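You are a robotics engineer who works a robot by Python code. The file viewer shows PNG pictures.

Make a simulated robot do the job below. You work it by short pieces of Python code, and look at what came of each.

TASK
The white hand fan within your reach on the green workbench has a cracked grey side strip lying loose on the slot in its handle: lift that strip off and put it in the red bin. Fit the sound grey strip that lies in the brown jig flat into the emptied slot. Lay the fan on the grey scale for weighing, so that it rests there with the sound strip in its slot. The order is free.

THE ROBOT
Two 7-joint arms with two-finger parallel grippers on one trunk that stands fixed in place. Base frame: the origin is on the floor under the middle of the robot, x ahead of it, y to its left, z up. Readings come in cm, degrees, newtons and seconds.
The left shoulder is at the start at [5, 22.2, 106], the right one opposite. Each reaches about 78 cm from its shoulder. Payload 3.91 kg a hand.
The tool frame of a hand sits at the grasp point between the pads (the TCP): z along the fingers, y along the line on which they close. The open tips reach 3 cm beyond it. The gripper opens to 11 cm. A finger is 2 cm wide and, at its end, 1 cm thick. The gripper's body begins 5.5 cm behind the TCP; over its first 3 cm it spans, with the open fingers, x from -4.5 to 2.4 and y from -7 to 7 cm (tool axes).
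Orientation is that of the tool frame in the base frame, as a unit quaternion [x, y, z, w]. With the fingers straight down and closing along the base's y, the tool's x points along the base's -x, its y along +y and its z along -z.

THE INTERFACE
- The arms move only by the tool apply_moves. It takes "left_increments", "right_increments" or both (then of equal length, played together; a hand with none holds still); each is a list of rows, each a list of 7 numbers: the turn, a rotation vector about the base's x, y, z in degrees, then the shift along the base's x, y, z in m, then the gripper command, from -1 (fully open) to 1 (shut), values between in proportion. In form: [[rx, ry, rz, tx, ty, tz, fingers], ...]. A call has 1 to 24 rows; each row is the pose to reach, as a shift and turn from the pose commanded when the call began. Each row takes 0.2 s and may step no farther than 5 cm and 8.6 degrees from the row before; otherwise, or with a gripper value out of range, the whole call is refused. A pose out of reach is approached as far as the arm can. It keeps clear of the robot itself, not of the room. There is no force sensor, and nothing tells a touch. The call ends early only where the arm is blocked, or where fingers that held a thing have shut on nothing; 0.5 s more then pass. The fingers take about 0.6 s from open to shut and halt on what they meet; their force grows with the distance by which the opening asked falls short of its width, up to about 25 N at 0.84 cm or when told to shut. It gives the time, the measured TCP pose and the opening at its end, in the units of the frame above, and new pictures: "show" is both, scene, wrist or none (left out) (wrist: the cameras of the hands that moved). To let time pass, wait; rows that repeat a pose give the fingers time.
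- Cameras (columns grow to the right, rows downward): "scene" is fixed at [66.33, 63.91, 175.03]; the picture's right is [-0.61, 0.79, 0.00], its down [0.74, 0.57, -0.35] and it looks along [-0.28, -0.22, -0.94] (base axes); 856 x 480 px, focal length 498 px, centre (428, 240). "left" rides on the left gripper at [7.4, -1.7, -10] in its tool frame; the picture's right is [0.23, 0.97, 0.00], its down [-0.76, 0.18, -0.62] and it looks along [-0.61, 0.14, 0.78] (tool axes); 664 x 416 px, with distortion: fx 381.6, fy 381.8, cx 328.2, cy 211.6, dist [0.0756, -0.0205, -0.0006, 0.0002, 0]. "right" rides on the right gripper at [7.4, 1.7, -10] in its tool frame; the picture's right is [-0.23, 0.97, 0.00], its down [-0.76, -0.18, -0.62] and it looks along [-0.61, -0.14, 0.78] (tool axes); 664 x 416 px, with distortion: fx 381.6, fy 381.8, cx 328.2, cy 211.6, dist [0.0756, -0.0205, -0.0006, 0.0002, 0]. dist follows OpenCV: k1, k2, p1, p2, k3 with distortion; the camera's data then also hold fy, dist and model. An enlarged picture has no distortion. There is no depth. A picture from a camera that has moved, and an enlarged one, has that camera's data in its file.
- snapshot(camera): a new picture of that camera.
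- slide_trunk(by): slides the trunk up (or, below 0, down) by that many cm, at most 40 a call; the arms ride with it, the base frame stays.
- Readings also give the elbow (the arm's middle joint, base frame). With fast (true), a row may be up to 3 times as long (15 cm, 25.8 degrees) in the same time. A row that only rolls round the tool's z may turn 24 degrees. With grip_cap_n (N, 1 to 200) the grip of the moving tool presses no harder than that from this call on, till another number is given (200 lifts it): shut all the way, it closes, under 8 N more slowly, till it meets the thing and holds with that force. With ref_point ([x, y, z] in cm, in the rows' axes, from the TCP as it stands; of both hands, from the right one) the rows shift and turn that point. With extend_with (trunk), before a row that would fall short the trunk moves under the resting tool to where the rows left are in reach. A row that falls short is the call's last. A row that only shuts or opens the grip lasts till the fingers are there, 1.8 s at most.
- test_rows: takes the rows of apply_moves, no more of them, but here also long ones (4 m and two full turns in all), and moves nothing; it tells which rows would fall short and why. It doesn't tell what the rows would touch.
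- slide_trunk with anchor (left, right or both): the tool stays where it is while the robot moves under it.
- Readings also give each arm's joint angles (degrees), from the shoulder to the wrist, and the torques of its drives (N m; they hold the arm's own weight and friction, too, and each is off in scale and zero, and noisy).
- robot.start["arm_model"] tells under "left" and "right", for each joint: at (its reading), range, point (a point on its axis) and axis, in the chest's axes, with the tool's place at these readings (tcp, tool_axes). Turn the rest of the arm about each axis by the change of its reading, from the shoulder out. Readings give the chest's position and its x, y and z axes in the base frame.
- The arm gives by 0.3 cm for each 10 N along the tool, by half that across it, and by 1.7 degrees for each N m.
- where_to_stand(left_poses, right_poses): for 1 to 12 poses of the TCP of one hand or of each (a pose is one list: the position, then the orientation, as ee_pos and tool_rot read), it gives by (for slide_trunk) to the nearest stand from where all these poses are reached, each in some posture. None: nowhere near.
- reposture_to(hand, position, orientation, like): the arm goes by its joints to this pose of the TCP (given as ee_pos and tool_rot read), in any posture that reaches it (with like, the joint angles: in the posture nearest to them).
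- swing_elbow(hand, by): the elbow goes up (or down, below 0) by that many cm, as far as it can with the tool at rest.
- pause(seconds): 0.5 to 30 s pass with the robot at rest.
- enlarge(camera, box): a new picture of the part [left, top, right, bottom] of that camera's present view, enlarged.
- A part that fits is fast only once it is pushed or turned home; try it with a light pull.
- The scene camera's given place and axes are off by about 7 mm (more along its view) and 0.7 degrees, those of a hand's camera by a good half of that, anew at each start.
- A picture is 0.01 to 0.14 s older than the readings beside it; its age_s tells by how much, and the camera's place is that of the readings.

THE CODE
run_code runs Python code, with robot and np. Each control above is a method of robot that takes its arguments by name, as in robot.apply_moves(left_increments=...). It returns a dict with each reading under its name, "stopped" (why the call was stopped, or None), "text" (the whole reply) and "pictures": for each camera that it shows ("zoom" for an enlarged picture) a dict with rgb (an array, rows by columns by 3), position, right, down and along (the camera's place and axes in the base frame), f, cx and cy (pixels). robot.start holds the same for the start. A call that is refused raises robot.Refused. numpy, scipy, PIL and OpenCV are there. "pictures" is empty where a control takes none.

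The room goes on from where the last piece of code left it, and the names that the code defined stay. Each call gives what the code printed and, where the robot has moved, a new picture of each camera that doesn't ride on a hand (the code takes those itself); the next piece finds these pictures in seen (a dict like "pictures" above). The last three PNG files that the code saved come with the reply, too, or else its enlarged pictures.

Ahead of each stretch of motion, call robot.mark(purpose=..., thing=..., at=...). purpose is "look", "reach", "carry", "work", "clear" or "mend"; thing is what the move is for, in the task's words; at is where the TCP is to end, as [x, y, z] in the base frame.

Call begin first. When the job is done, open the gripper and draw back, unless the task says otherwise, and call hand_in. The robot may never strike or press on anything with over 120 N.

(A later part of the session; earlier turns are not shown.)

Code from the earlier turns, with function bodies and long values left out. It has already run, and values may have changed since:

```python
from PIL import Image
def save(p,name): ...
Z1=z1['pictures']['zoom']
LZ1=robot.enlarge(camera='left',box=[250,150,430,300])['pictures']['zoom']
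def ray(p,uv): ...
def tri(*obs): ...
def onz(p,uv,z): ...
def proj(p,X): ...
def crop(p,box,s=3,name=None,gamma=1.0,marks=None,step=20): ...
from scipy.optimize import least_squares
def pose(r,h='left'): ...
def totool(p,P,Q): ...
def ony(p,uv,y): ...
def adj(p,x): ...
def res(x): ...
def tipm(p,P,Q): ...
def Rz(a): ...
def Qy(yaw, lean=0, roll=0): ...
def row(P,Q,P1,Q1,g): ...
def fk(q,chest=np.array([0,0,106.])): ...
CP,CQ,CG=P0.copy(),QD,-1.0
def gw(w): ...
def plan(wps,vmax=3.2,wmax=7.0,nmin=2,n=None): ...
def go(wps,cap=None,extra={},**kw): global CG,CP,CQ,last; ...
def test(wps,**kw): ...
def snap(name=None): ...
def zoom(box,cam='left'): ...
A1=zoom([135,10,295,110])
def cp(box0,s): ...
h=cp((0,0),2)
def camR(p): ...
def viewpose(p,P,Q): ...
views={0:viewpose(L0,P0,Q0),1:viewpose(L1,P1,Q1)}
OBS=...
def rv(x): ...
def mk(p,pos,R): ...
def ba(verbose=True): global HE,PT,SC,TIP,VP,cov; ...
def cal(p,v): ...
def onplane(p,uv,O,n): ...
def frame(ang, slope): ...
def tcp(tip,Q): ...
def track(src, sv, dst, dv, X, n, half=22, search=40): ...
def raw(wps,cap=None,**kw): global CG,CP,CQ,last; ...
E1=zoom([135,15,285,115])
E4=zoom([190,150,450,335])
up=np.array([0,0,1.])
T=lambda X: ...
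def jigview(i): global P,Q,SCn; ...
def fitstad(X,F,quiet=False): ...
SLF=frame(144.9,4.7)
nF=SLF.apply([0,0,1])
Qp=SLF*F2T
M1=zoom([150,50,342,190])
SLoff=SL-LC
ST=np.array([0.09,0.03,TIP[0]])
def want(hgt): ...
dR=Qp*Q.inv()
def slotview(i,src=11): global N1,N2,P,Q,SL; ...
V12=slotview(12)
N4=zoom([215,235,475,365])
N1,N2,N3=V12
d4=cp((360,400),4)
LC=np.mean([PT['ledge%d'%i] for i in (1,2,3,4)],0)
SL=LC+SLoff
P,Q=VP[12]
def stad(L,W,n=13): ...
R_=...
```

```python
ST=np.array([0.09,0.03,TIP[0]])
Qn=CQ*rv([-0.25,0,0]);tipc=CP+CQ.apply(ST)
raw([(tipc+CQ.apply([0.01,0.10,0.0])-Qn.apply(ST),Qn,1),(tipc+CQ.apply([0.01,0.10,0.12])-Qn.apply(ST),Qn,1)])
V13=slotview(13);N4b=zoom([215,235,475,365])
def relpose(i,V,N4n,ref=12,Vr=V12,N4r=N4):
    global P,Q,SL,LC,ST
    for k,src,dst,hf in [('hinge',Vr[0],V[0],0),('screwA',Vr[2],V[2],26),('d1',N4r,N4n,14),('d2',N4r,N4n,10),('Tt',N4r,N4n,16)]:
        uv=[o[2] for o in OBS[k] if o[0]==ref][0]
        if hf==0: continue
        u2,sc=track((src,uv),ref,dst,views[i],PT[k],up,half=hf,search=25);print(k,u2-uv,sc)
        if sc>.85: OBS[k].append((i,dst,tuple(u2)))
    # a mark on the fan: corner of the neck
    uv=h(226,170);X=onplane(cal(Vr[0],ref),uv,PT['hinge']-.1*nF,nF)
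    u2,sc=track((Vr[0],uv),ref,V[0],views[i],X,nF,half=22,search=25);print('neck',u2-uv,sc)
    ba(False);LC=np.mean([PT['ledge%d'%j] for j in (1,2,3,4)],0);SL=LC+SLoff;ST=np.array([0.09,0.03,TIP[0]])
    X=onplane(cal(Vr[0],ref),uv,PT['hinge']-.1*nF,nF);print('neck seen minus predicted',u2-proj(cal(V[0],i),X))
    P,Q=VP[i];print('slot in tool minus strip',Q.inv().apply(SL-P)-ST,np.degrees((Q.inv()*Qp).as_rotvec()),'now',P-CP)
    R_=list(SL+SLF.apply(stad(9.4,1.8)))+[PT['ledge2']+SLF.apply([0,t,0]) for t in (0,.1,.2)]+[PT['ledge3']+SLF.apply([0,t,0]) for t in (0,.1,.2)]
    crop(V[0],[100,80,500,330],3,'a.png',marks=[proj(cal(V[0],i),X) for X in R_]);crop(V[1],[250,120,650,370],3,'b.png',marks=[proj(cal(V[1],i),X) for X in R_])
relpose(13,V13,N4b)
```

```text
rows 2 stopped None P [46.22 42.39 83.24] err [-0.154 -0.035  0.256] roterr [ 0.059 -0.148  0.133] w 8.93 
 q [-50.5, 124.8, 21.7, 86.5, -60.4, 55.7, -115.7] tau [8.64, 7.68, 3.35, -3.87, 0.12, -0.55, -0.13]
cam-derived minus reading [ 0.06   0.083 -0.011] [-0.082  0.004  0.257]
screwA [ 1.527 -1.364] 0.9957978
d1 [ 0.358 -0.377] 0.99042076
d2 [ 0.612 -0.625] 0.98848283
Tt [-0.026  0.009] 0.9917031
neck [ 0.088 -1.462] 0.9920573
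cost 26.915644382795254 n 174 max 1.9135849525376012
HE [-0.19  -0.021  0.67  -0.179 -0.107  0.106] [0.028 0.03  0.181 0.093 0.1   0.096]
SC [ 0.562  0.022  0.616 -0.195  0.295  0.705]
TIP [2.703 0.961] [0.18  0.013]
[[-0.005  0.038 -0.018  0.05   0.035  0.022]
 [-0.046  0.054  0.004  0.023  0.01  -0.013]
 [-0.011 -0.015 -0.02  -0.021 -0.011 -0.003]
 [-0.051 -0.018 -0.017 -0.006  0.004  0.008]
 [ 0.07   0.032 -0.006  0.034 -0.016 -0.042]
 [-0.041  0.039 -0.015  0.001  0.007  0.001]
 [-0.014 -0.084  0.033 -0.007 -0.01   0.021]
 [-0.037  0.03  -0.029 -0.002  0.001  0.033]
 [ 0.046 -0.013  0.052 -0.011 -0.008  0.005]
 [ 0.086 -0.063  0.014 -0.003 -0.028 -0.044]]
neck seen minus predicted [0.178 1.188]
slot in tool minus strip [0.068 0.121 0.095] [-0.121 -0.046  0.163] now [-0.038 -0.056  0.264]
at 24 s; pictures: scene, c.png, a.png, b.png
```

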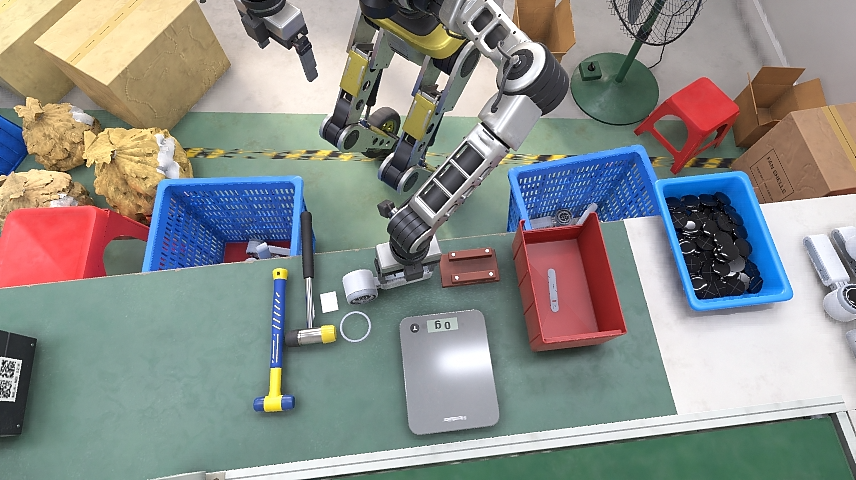

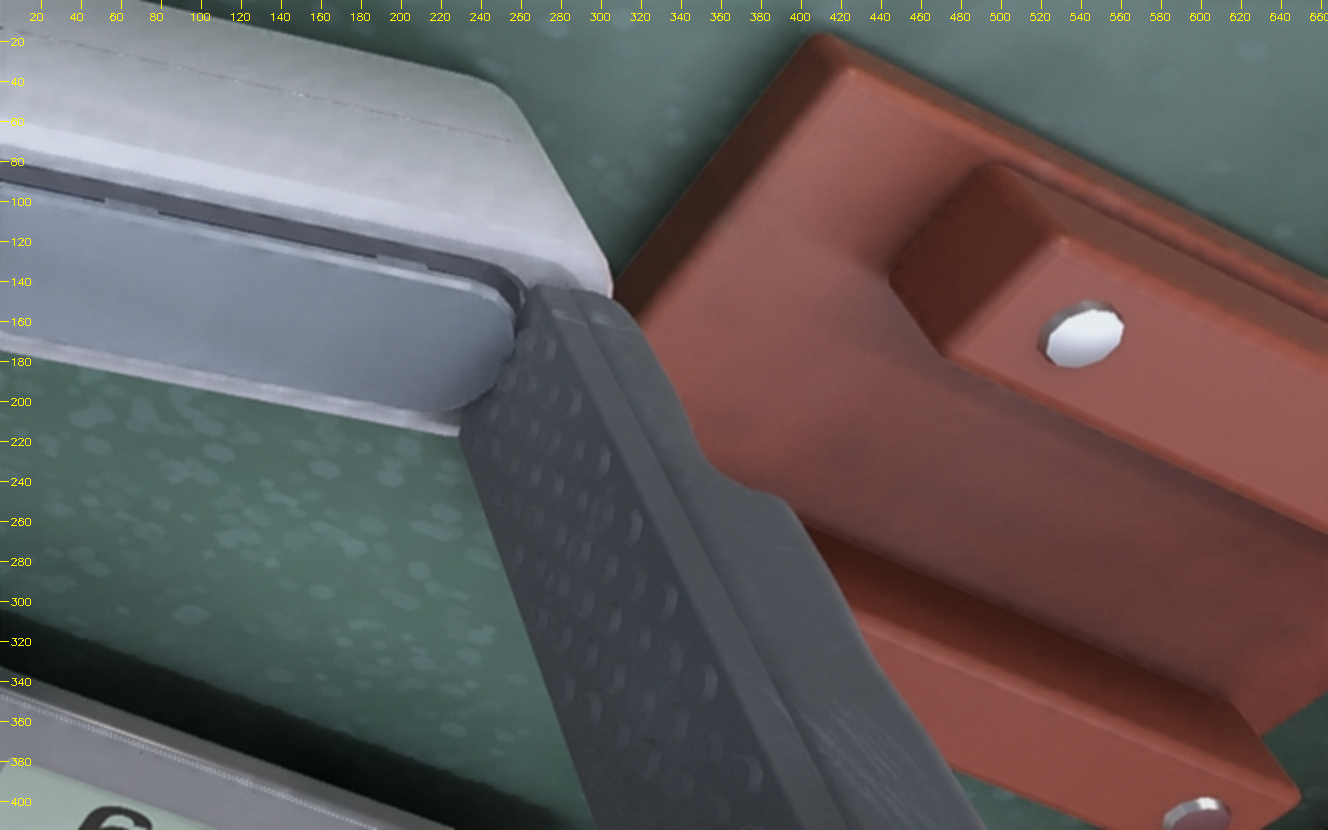

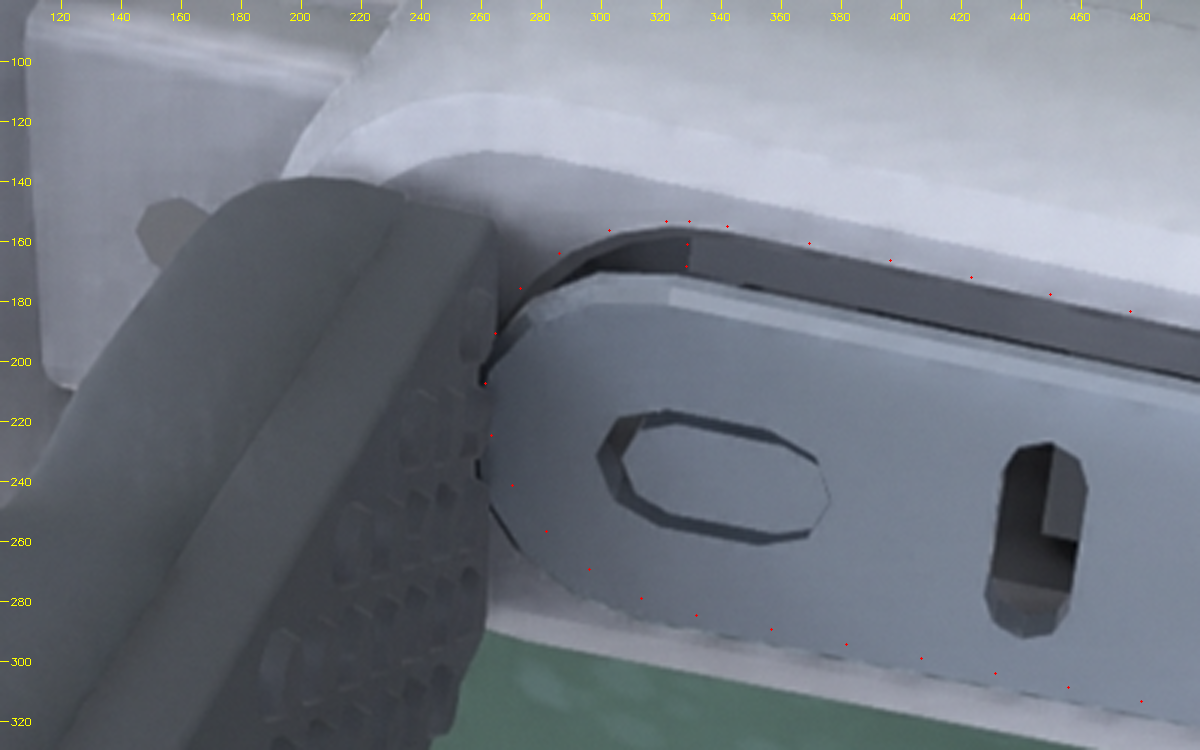

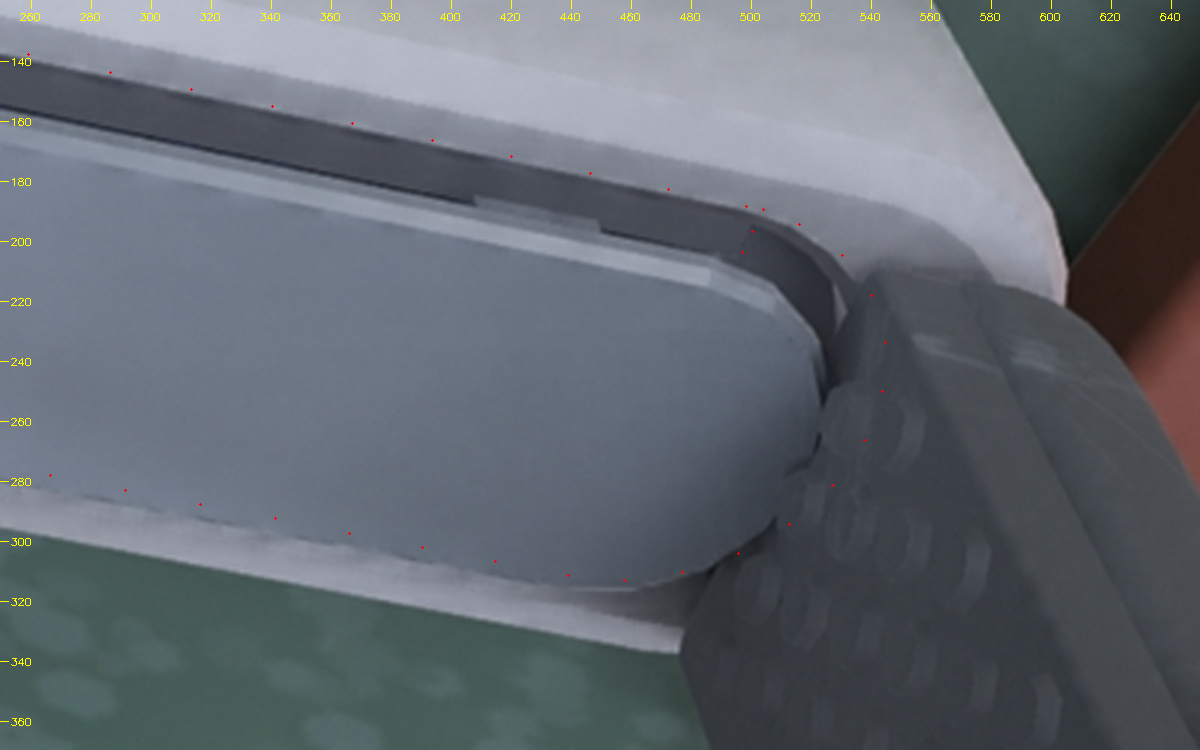

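```python
Pn=CP+CQ.apply([0.01,0.01,-0.2])
raw([(Pn,CQ,1)])
V14=slotview(14);N4c=zoom([215,235,475,365])
relpose(14,V14,N4c)
```

```text
rows 1 stopped None P [46.32 42.42 83.24] err [-0.027 -0.012  0.057] roterr [0.108 0.006 0.131] w 8.92 
 q [-50.7, 125.0, 21.8, 86.2, -60.2, 55.8, -115.8] tau [10.89, 6.91, 3.27, -3.41, 0.0, -0.21, -0.13]
cam-derived minus reading [ 0.1   -0.127  0.066] [-0.116 -0.064  0.209]
screwA [ 6.543 -3.63 ] 0.9911886
d1 [ 4.869 -1.365] 0.98630726
d2 [ 4.595 -1.954] 0.9872932
Tt [ 4.354 -1.158] 0.9915558
neck [ 6.947 -3.128] 0.9837347
cost 28.131563833362655 n 182 max 1.9527687420872992
HE [-0.191 -0.019  0.683 -0.179 -0.096  0.118] [0.028 0.03  0.181 0.093 0.1   0.095]
SC [ 0.558  0.014  0.568 -0.199  0.301  0.696]
TIP [2.719 0.961] [0.18  0.013]
[[-0.003  0.041 -0.02   0.049  0.034  0.026]
 [-0.052  0.054  0.003  0.023  0.013 -0.012]
 [-0.02  -0.015 -0.019 -0.021 -0.008 -0.001]
 [-0.06  -0.018 -0.016 -0.006  0.005  0.009]
 [ 0.063  0.033 -0.007  0.034 -0.011 -0.04 ]
 [-0.044  0.037 -0.014  0.001  0.007  0.   ]
 [-0.018 -0.086  0.035 -0.007 -0.01   0.021]
 [-0.046  0.031 -0.029 -0.002  0.003  0.034]
 [ 0.036 -0.012  0.053 -0.012 -0.002  0.008]
 [ 0.076 -0.062  0.014 -0.003 -0.023 -0.043]
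 [ 0.066 -0.003 -0.     0.001 -0.023 -0.019]]
neck seen minus predicted [-1.044  1.637]
slot in tool minus strip [0.12  0.217 0.105] [-0.012 -0.086  0.157] now [ 0.089 -0.079  0.089]
at 24 s; pictures: scene, c.png, a.png, b.png
```

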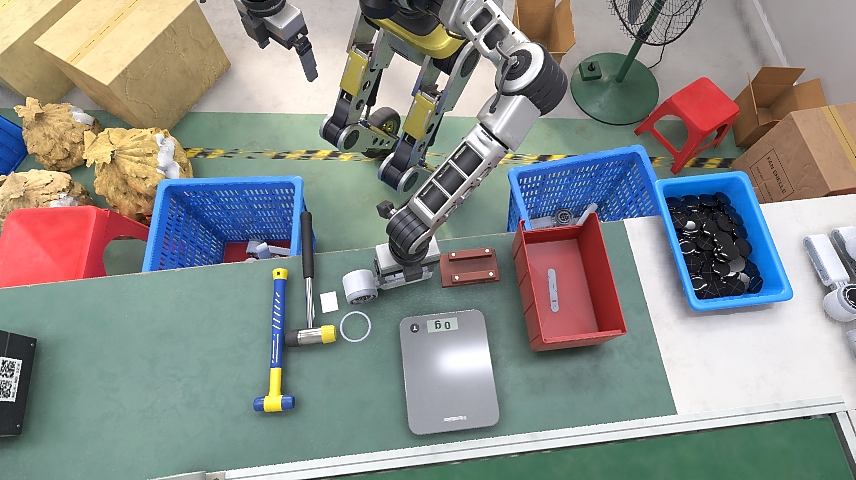

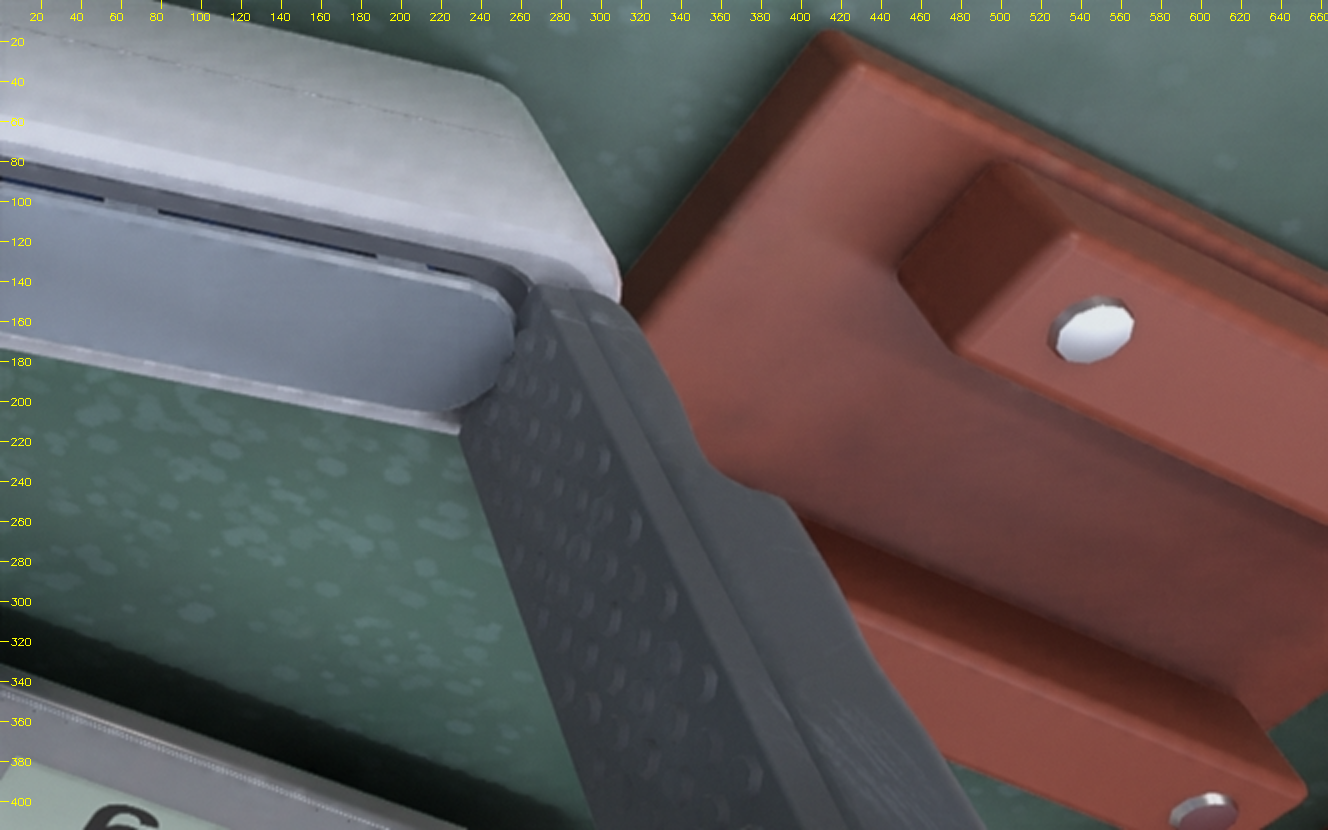

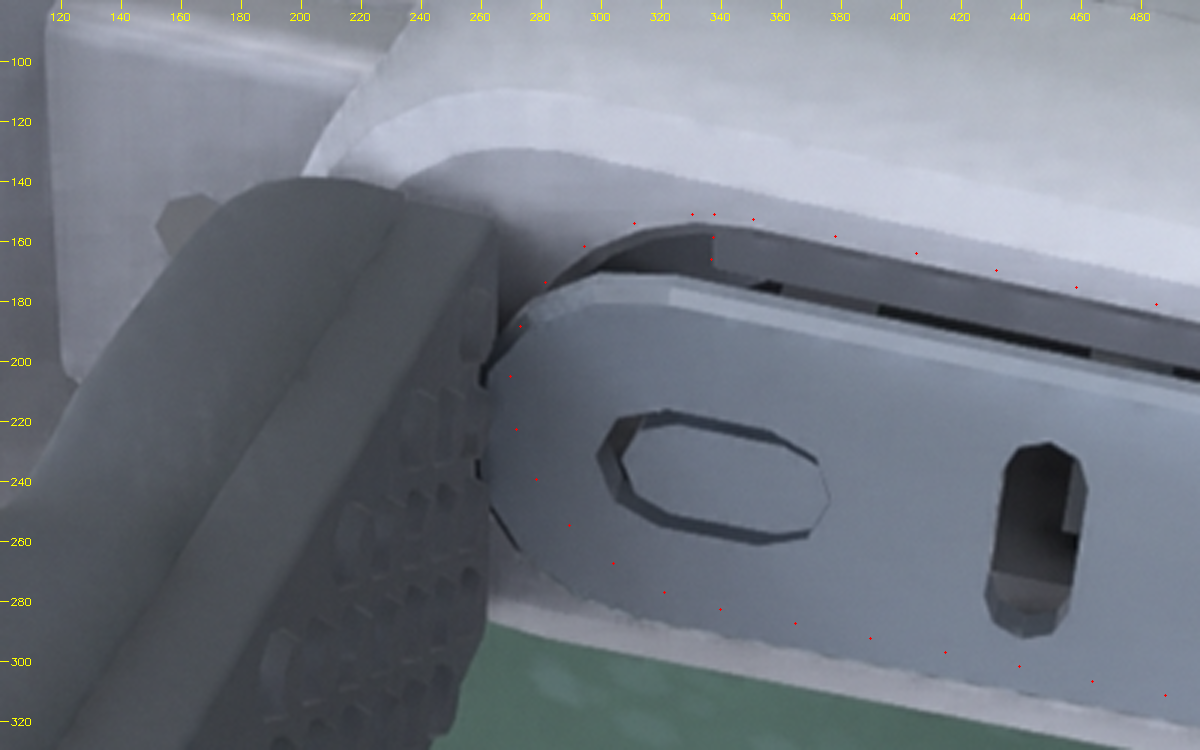

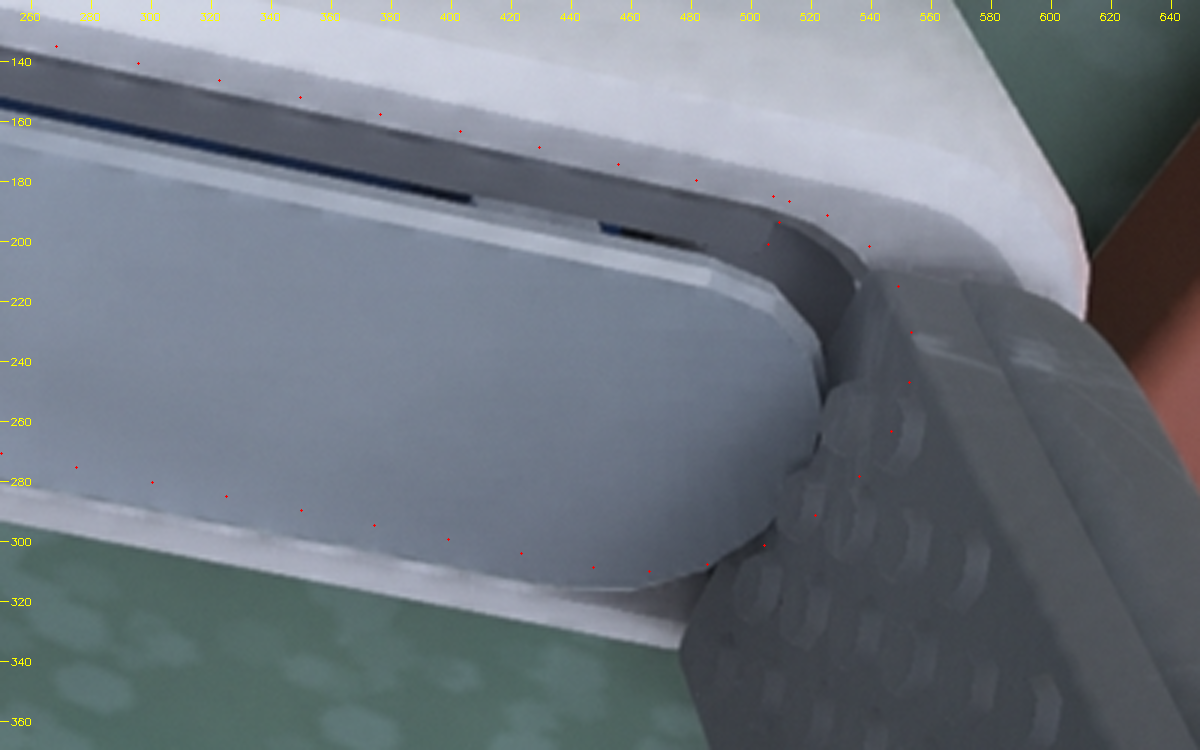

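```python
Pn=CP+CQ.apply([0.07,0.21,-0.06])
raw([(Pn,CQ,1)])
def quick(i,draw=True):
    global P,Q
    V=slotview(i);N4n=zoom([215,235,475,365]);ob=[]
    for k,src,dst,hf in [('screwA',V12[2],V[2],26),('d1',N4,N4n,14),('d2',N4,N4n,10),('Tt',N4,N4n,16)]:
        uv=[o[2] for o in OBS[k] if o[0]==12][0];X=onplane(cal(src,12),uv,PT[k],up)
        u2,sc=track((src,uv),12,dst,views[i],X,up,half=hf,search=25)
        if sc>.9: ob.append((dst,X,u2))
    for j,uv,Xp,hf in [(0,h(226,170),PT['hinge']-.1*nF,22),(0,h(335,92),PT['hinge']-1.3*nF,18),(1,h(1020,90),SL-2.6*nF,26)]:
        X=onplane(cal(V12[j],12),uv,Xp,nF)
        u2,sc=track((V12[j],uv),12,V[j],views[i],X,nF,half=hf,search=22);print('fan',u2-uv,sc)
        if sc>.9: ob.append((V[j],X,u2))
    Pv,Qv=views.pop(i)
    def res(x):
        return np.r_[np.concatenate([(proj(cal(p,(Pv+x[:3],rv(x[3:])*Qv)),X)-u)/.25 for p,X,u in ob]),x[:3]/.08,x[3:]/.1]
    s=least_squares(res,np.zeros(6));P,Q=Pv+s.x[:3],rv(s.x[3:])*Qv;print('n',len(ob),'cost',s.cost,s.x)
    e=Q.inv().apply(SL-P)-ST
    print('slot in tool minus strip',e,np.degrees((Q.inv()*Qp).as_rotvec()),'now',P-CP)
    R_=list(SL+SLF.apply(stad(9.4,1.8)))+[PT['ledge2']+SLF.apply([0,t,0]) for t in (0,.1,.2)]+[PT['ledge3']+SLF.apply([0,t,0]) for t in (0,.1,.2)]
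    crop(V[0],[100,80,500,330],3,'a.png',marks=[proj(cal(V[0],(P,Q)),X) for X in R_]);crop(V[1],[250,120,650,370],3,'b.png',marks=[proj(cal(V[1],(P,Q)),X) for X in R_])
    import os;os.remove('c.png')
    return V,e
V15,e=quick(15)
```

```text
rows 1 stopped None P [46.26 42.49 83.43] err [ 0.128 -0.008  0.204] roterr [ 0.061 -0.152  0.032] w 8.92 
 q [-50.1, 124.5, 21.5, 86.7, -60.6, 55.8, -115.7] tau [10.82, 7.26, 3.66, -3.38, 0.01, -0.18, -0.09]
cam-derived minus reading [-0.074 -0.055 -0.194] [-0.017  0.026  0.191]
fan [-13.71   -8.413] 0.9877588
fan [-12.691  -8.334] 0.95135576
fan [-11.394  -6.034] 0.9923192
n 7 cost 100.63456865532058 [-0.057  0.021 -0.041 -0.026 -0.282 -0.032]
slot in tool minus strip [ 0.081 -0.063  0.149] [-0.305  0.103  0.016] now [ 0.034 -0.015  0.066]
at 25 s; pictures: scene, a.png, b.png
```

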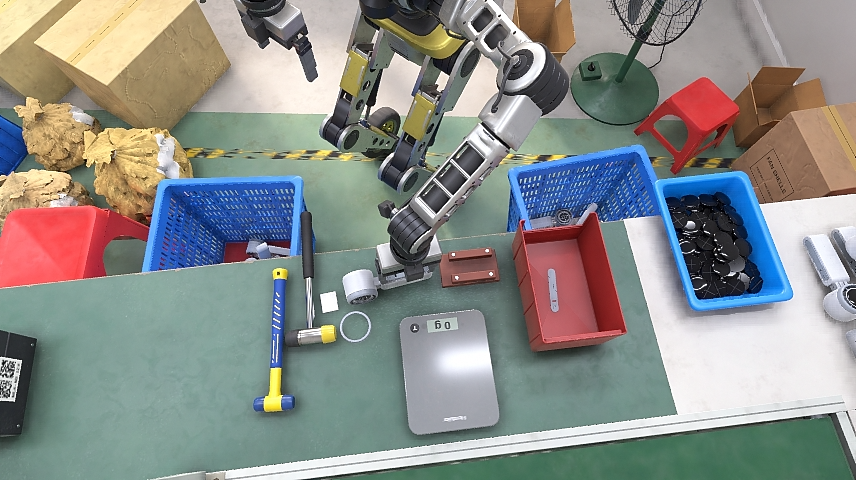

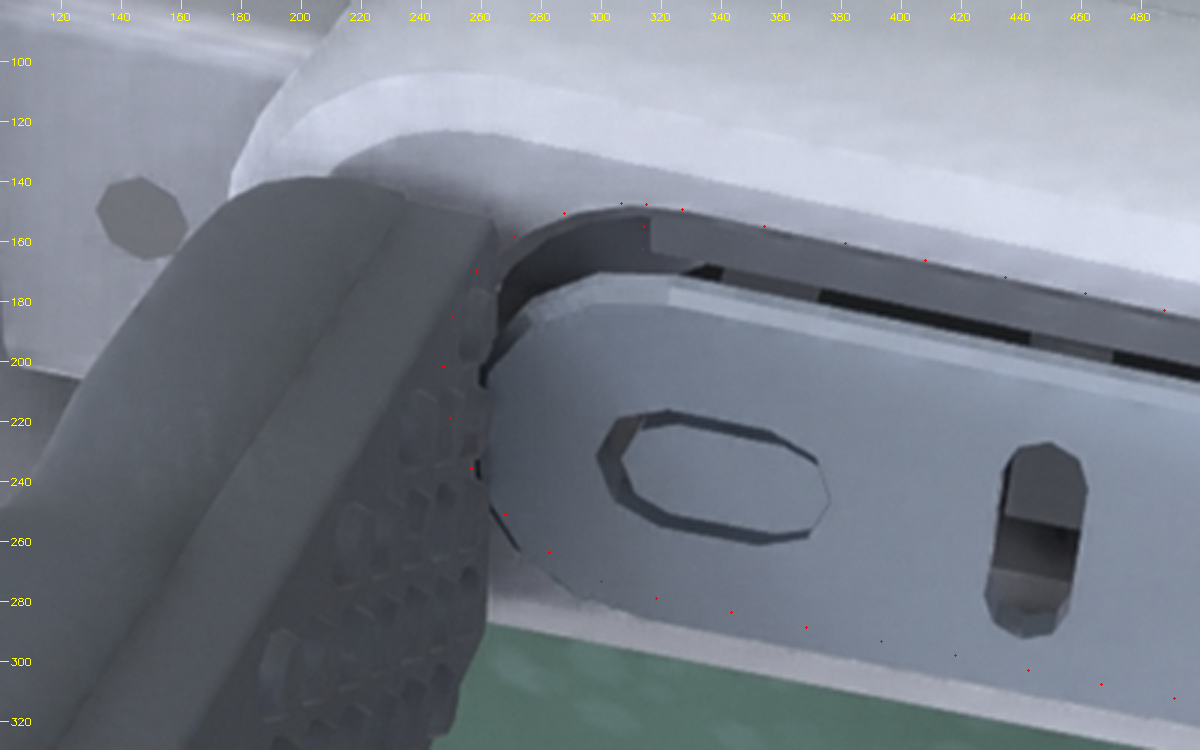

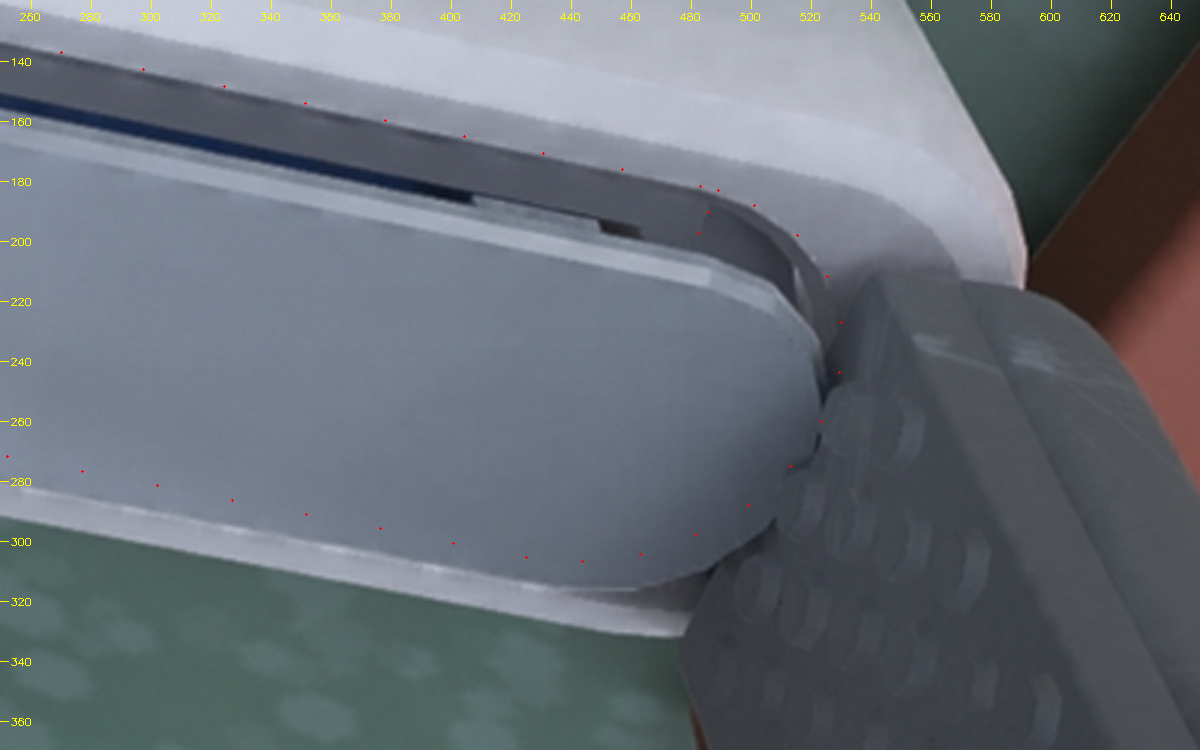

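```python
Pn=CP+CQ.apply([0.07,-0.03,0.05])
raw([(Pn,CQ,1)])
V16,e=quick(16)
```

```text
rows 1 stopped None P [46.09 42.51 83.26] err [-0.029  0.089  0.081] roterr [ 0.061 -0.152  0.032] w 8.92 
 q [-49.9, 124.5, 21.3, 86.9, -60.7, 55.8, -115.5] tau [10.81, 7.22, 3.4, -3.43, 0.04, -0.15, -0.1]
cam-derived minus reading [0.049 0.011 0.087] [0.028 0.086 0.16 ]
fan [-15.246  -1.004] 0.98871475
fan [-14.302  -1.116] 0.957208
fan [-16.109   0.411] 0.9928744
n 7 cost 93.2162604743867 [-0.023 -0.099 -0.014 -0.051 -0.317 -0.019]
slot in tool minus strip [-0.017 -0.086  0.148] [-0.296  0.104  0.007] now [-0.028 -0.005  0.111]
at 25 s; pictures: scene, a.png, b.png
```

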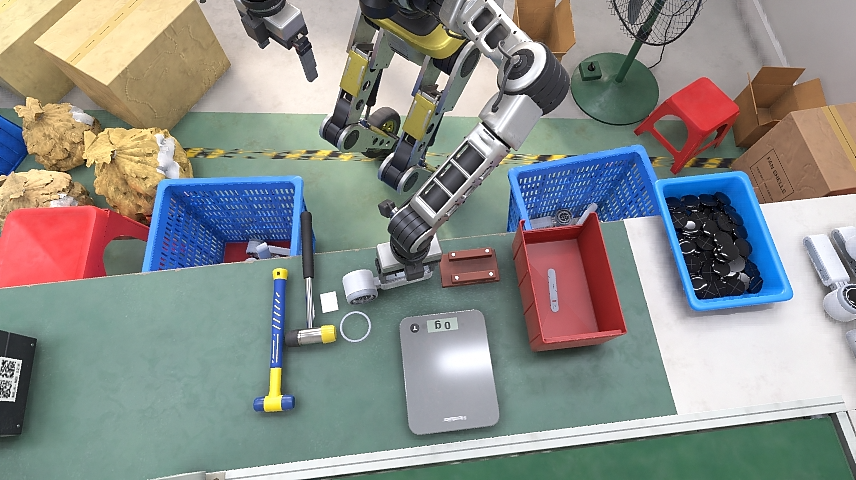

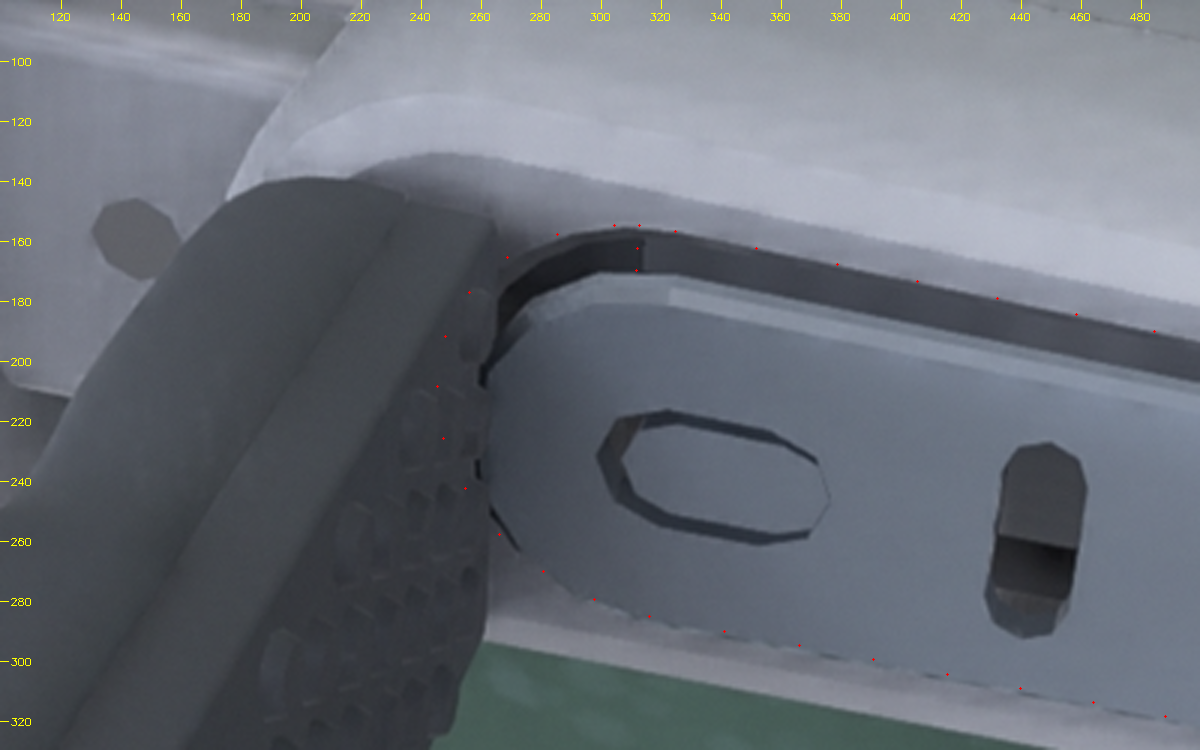

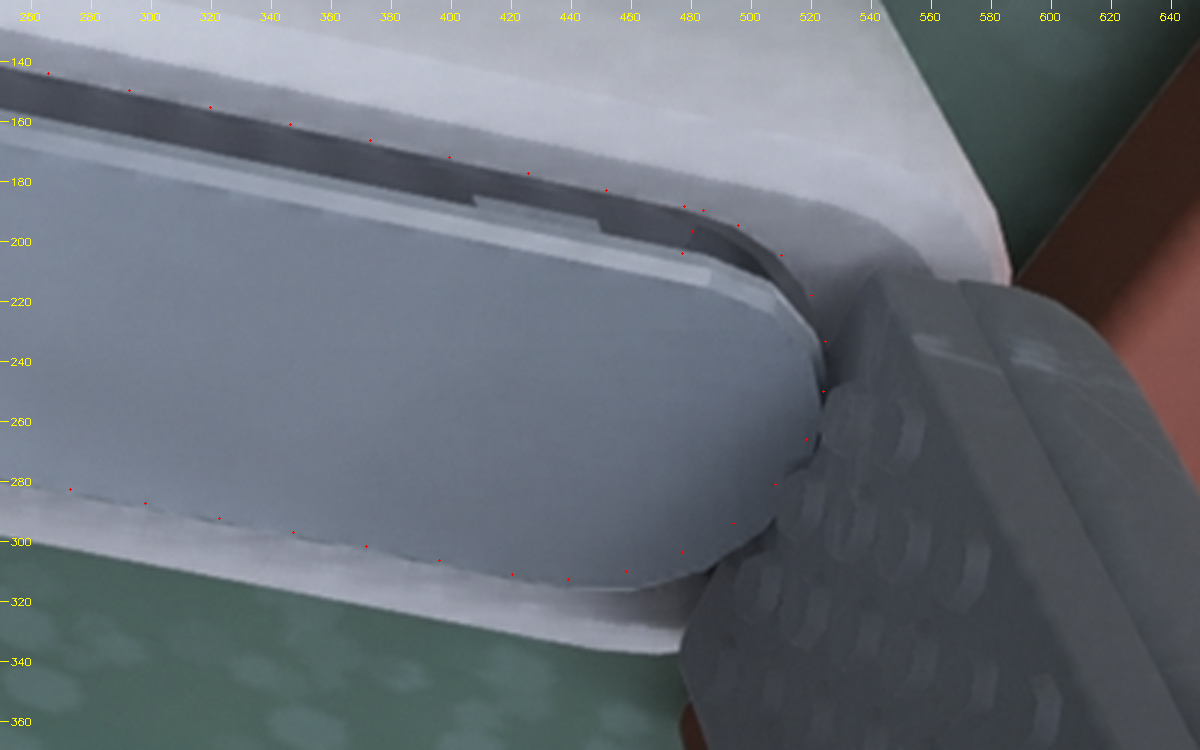

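```python
Pn=CP+CQ.apply([0.0,-0.07,0.02])
raw([(Pn,CQ,1)])
V17,e=quick(17)
if abs(e[1]+.01)<.075 and abs(e[0])<.06:
    robot.mark(purpose='clear',thing='sound grey strip in the slot',at=[float(x) for x in CP])
    raw([(CP,CQ,gw(9.8))])
    V18,e=quick(18)
```

```text
rows 1 stopped None P [46.16 42.32 83.08] err [-0.017 -0.06  -0.084] roterr [-0.    -0.044  0.283] w 8.92 
 q [-50.0, 124.6, 21.4, 86.9, -60.6, 55.7, -115.5] tau [9.84, 8.44, 3.52, -4.07, 0.14, -0.19, -0.09]
cam-derived minus reading [0.062 0.031 0.118] [ 0.064 -0.091 -0.017]
fan [-7.378  3.055] 0.98447174
fan [-7.143  2.546] 0.9397702
fan [-10.474   4.081] 0.9924257
n 7 cost 79.02852078860133 [-0.04   0.01   0.149 -0.078 -0.27  -0.132]
slot in tool minus strip [-0.044  0.004  0.14 ] [-0.307  0.035  0.027] now [-0.026 -0.034  0.124]
rows 1 stopped None P [46.17 42.32 83.08] err [-0.007 -0.06  -0.084] roterr [ 0.053 -0.146  0.288] w 9.84 
 q [-50.0, 124.6, 21.5, 86.9, -60.6, 55.7, -115.5] tau [10.55, 8.01, 3.74, -3.83, 0.07, -0.12, -0.15]
cam-derived minus reading [0.063 0.031 0.119] [ 0.006  0.    -0.009]
fan [-6.516  2.326] 0.9814786
fan [-6.572  2.541] 0.93300027
fan [-9.756  4.283] 0.9929629
n 7 cost 86.51799238673107 [-0.042  0.009  0.151 -0.101 -0.236 -0.124]
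slot in tool minus strip [-0.041  0.012  0.141] [-0.316  0.03   0.045] now [-0.018 -0.036  0.126]
at 26 s; pictures: scene, a.png, b.png
```

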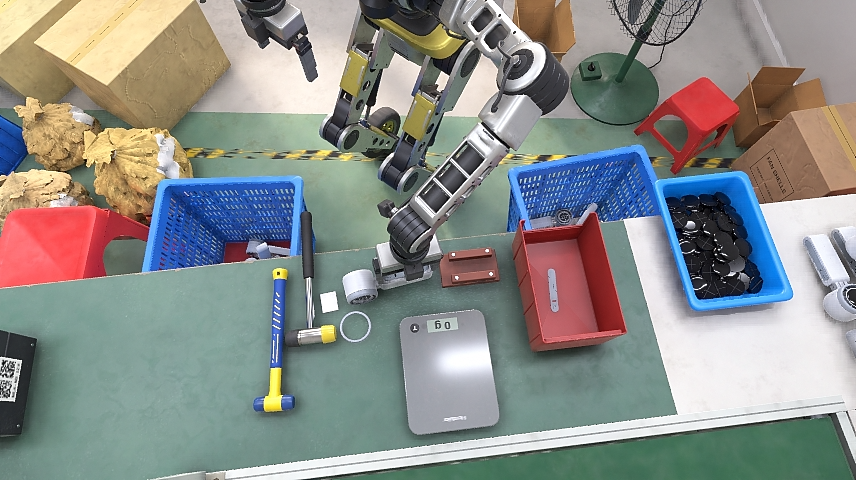

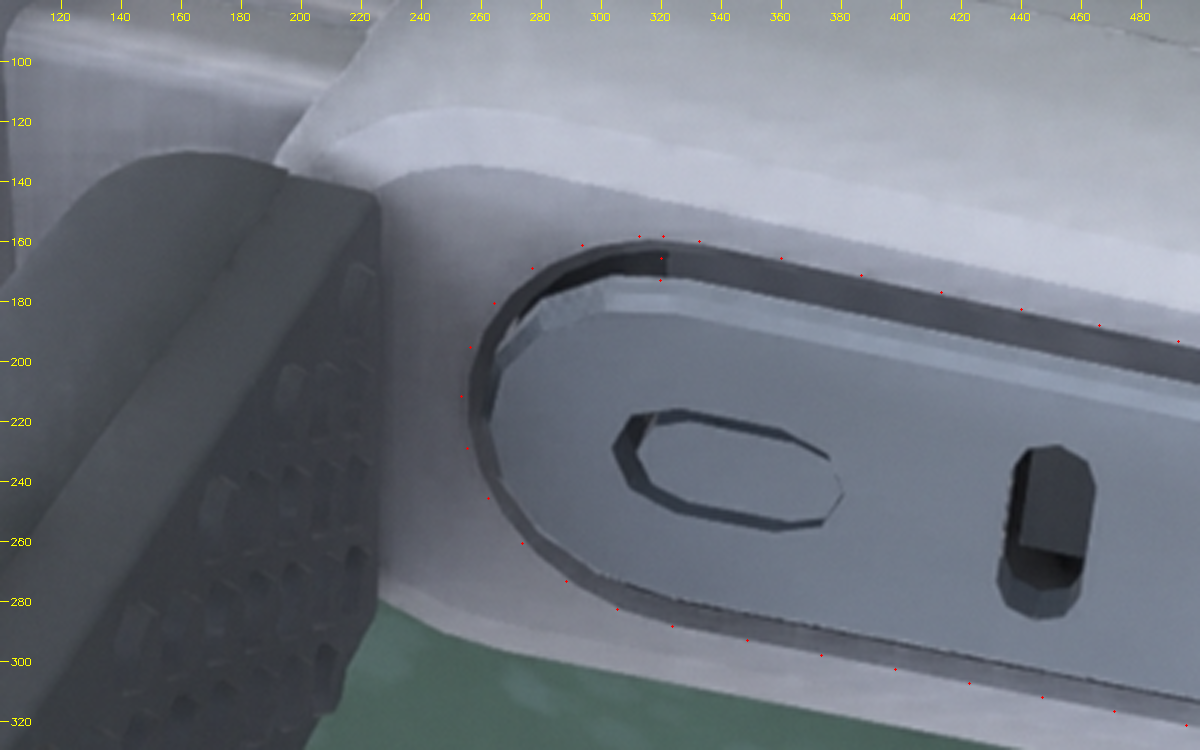

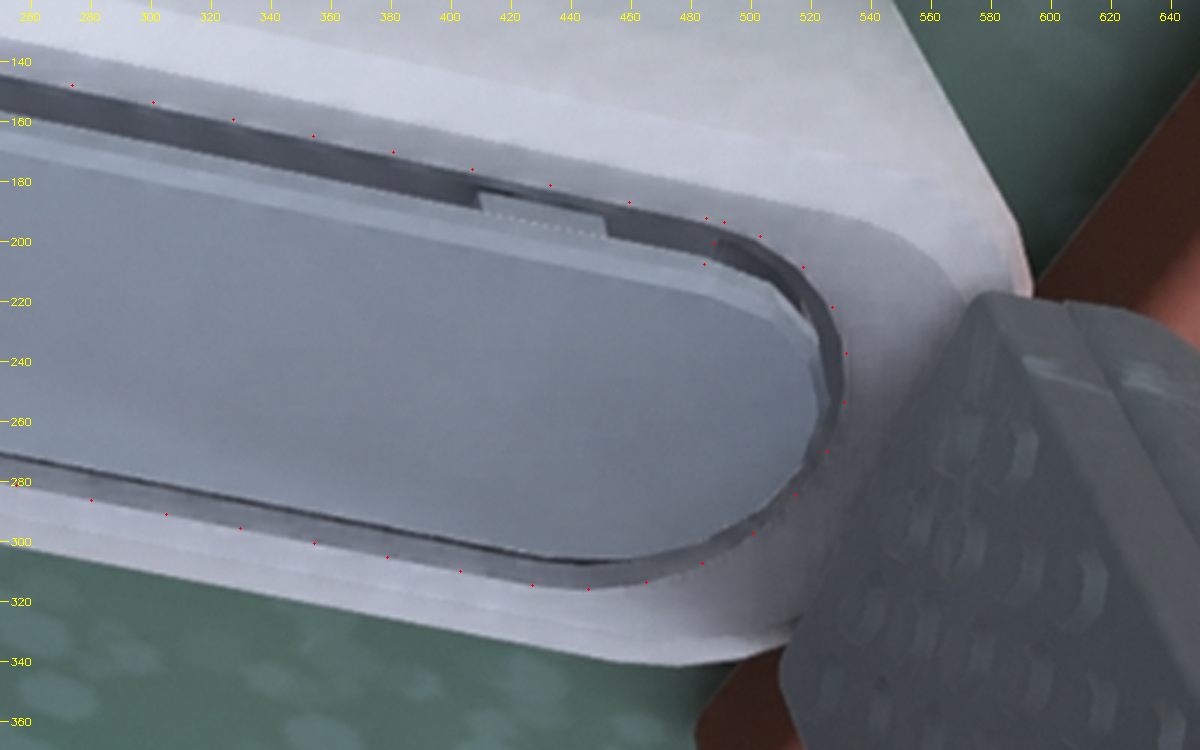

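```python
Pb=CP.copy()
at=lambda x,gap,y=0:Pb+CQ.apply([x,y,0.14-gap])
robot.mark(purpose='work',thing='press the sound grey strip flat into the slot',at=[float(x) for x in at(-.1,-.08)])
g=gw(5.0)
raw([(at(0.03,.7),CQ,CG),(at(0.03,.7),CQ,g),(at(0.03,.3),CQ,g),(at(-.05,.1),CQ,g),(at(-.13,-.08),CQ,g)],cap=200)
P19,Q19=pose(last);L19=snap('c.png');v19=viewpose(L19,P19,Q19)
U1=zoom([110,60,342,205]);U2=zoom([290,100,490,230])
crop(U1,[0,0,664,415],2,'a.png');crop(U2,[0,0,664,415],2,'b.png');
```

```text
rows 5 stopped None P [46.23 42.38 83.65] err [-0.036 -0.096  0.705] roterr [ 0.059 -0.148  0.133] w 5.04 
 q [-50.0, 124.7, 21.6, 86.5, -60.3, 56.1, -115.9] tau [5.98, 6.7, 2.11, -3.41, -0.13, -0.85, -0.15]
cam-derived minus reading [ 0.095 -0.076 -0.144] [-0.279  0.016  0.019]
at 28 s; pictures: scene, c.png, a.png, b.png
```

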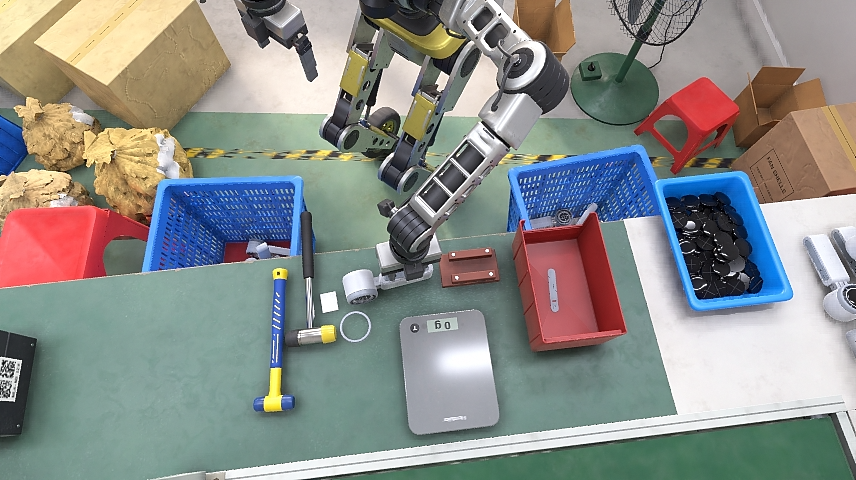

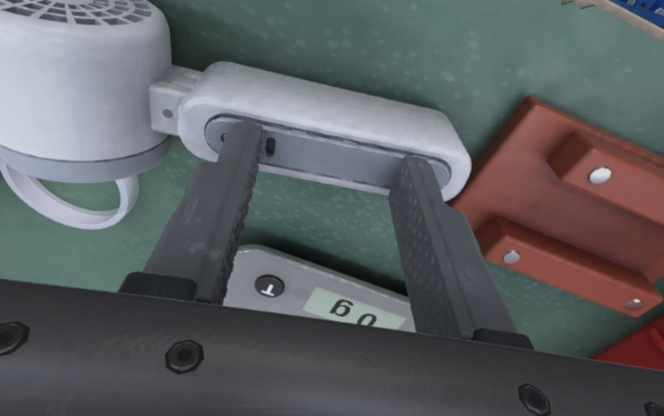

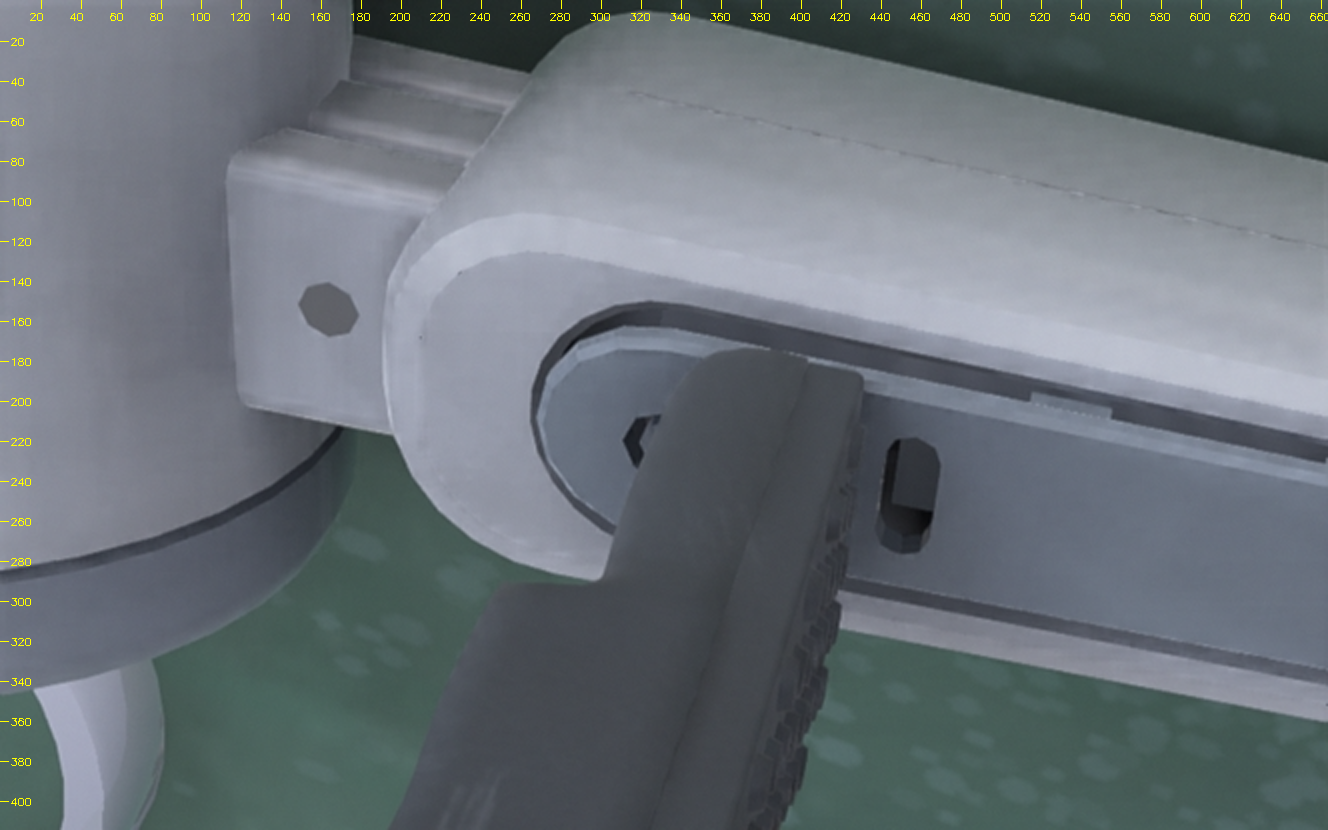

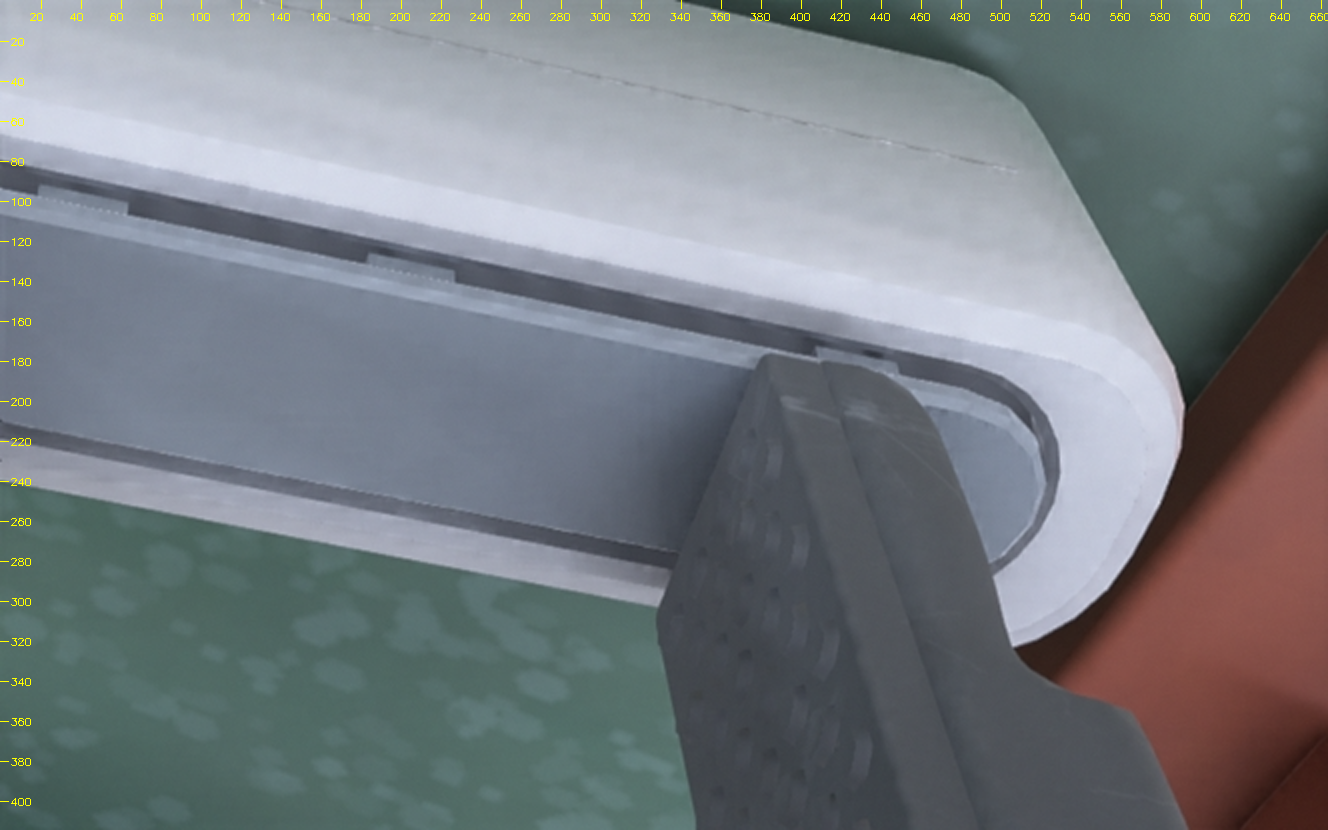

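```python
Z8=zoom([370,245,450,300],'scene');crop(Z8,[110,100,700,400],2,'c.png')
a=np.vstack([crop(V17[0],[230,130,560,330],4),crop(V18[0],[230,130,560,330],4)]);Image.fromarray(a).save('a.png')
a=np.vstack([crop(V17[1],[240,140,570,340],4),crop(V18[1],[240,140,570,340],4)]);Image.fromarray(a).save('b.png')
```

```text
at 28 s; pictures: c.png, a.png, b.png
```

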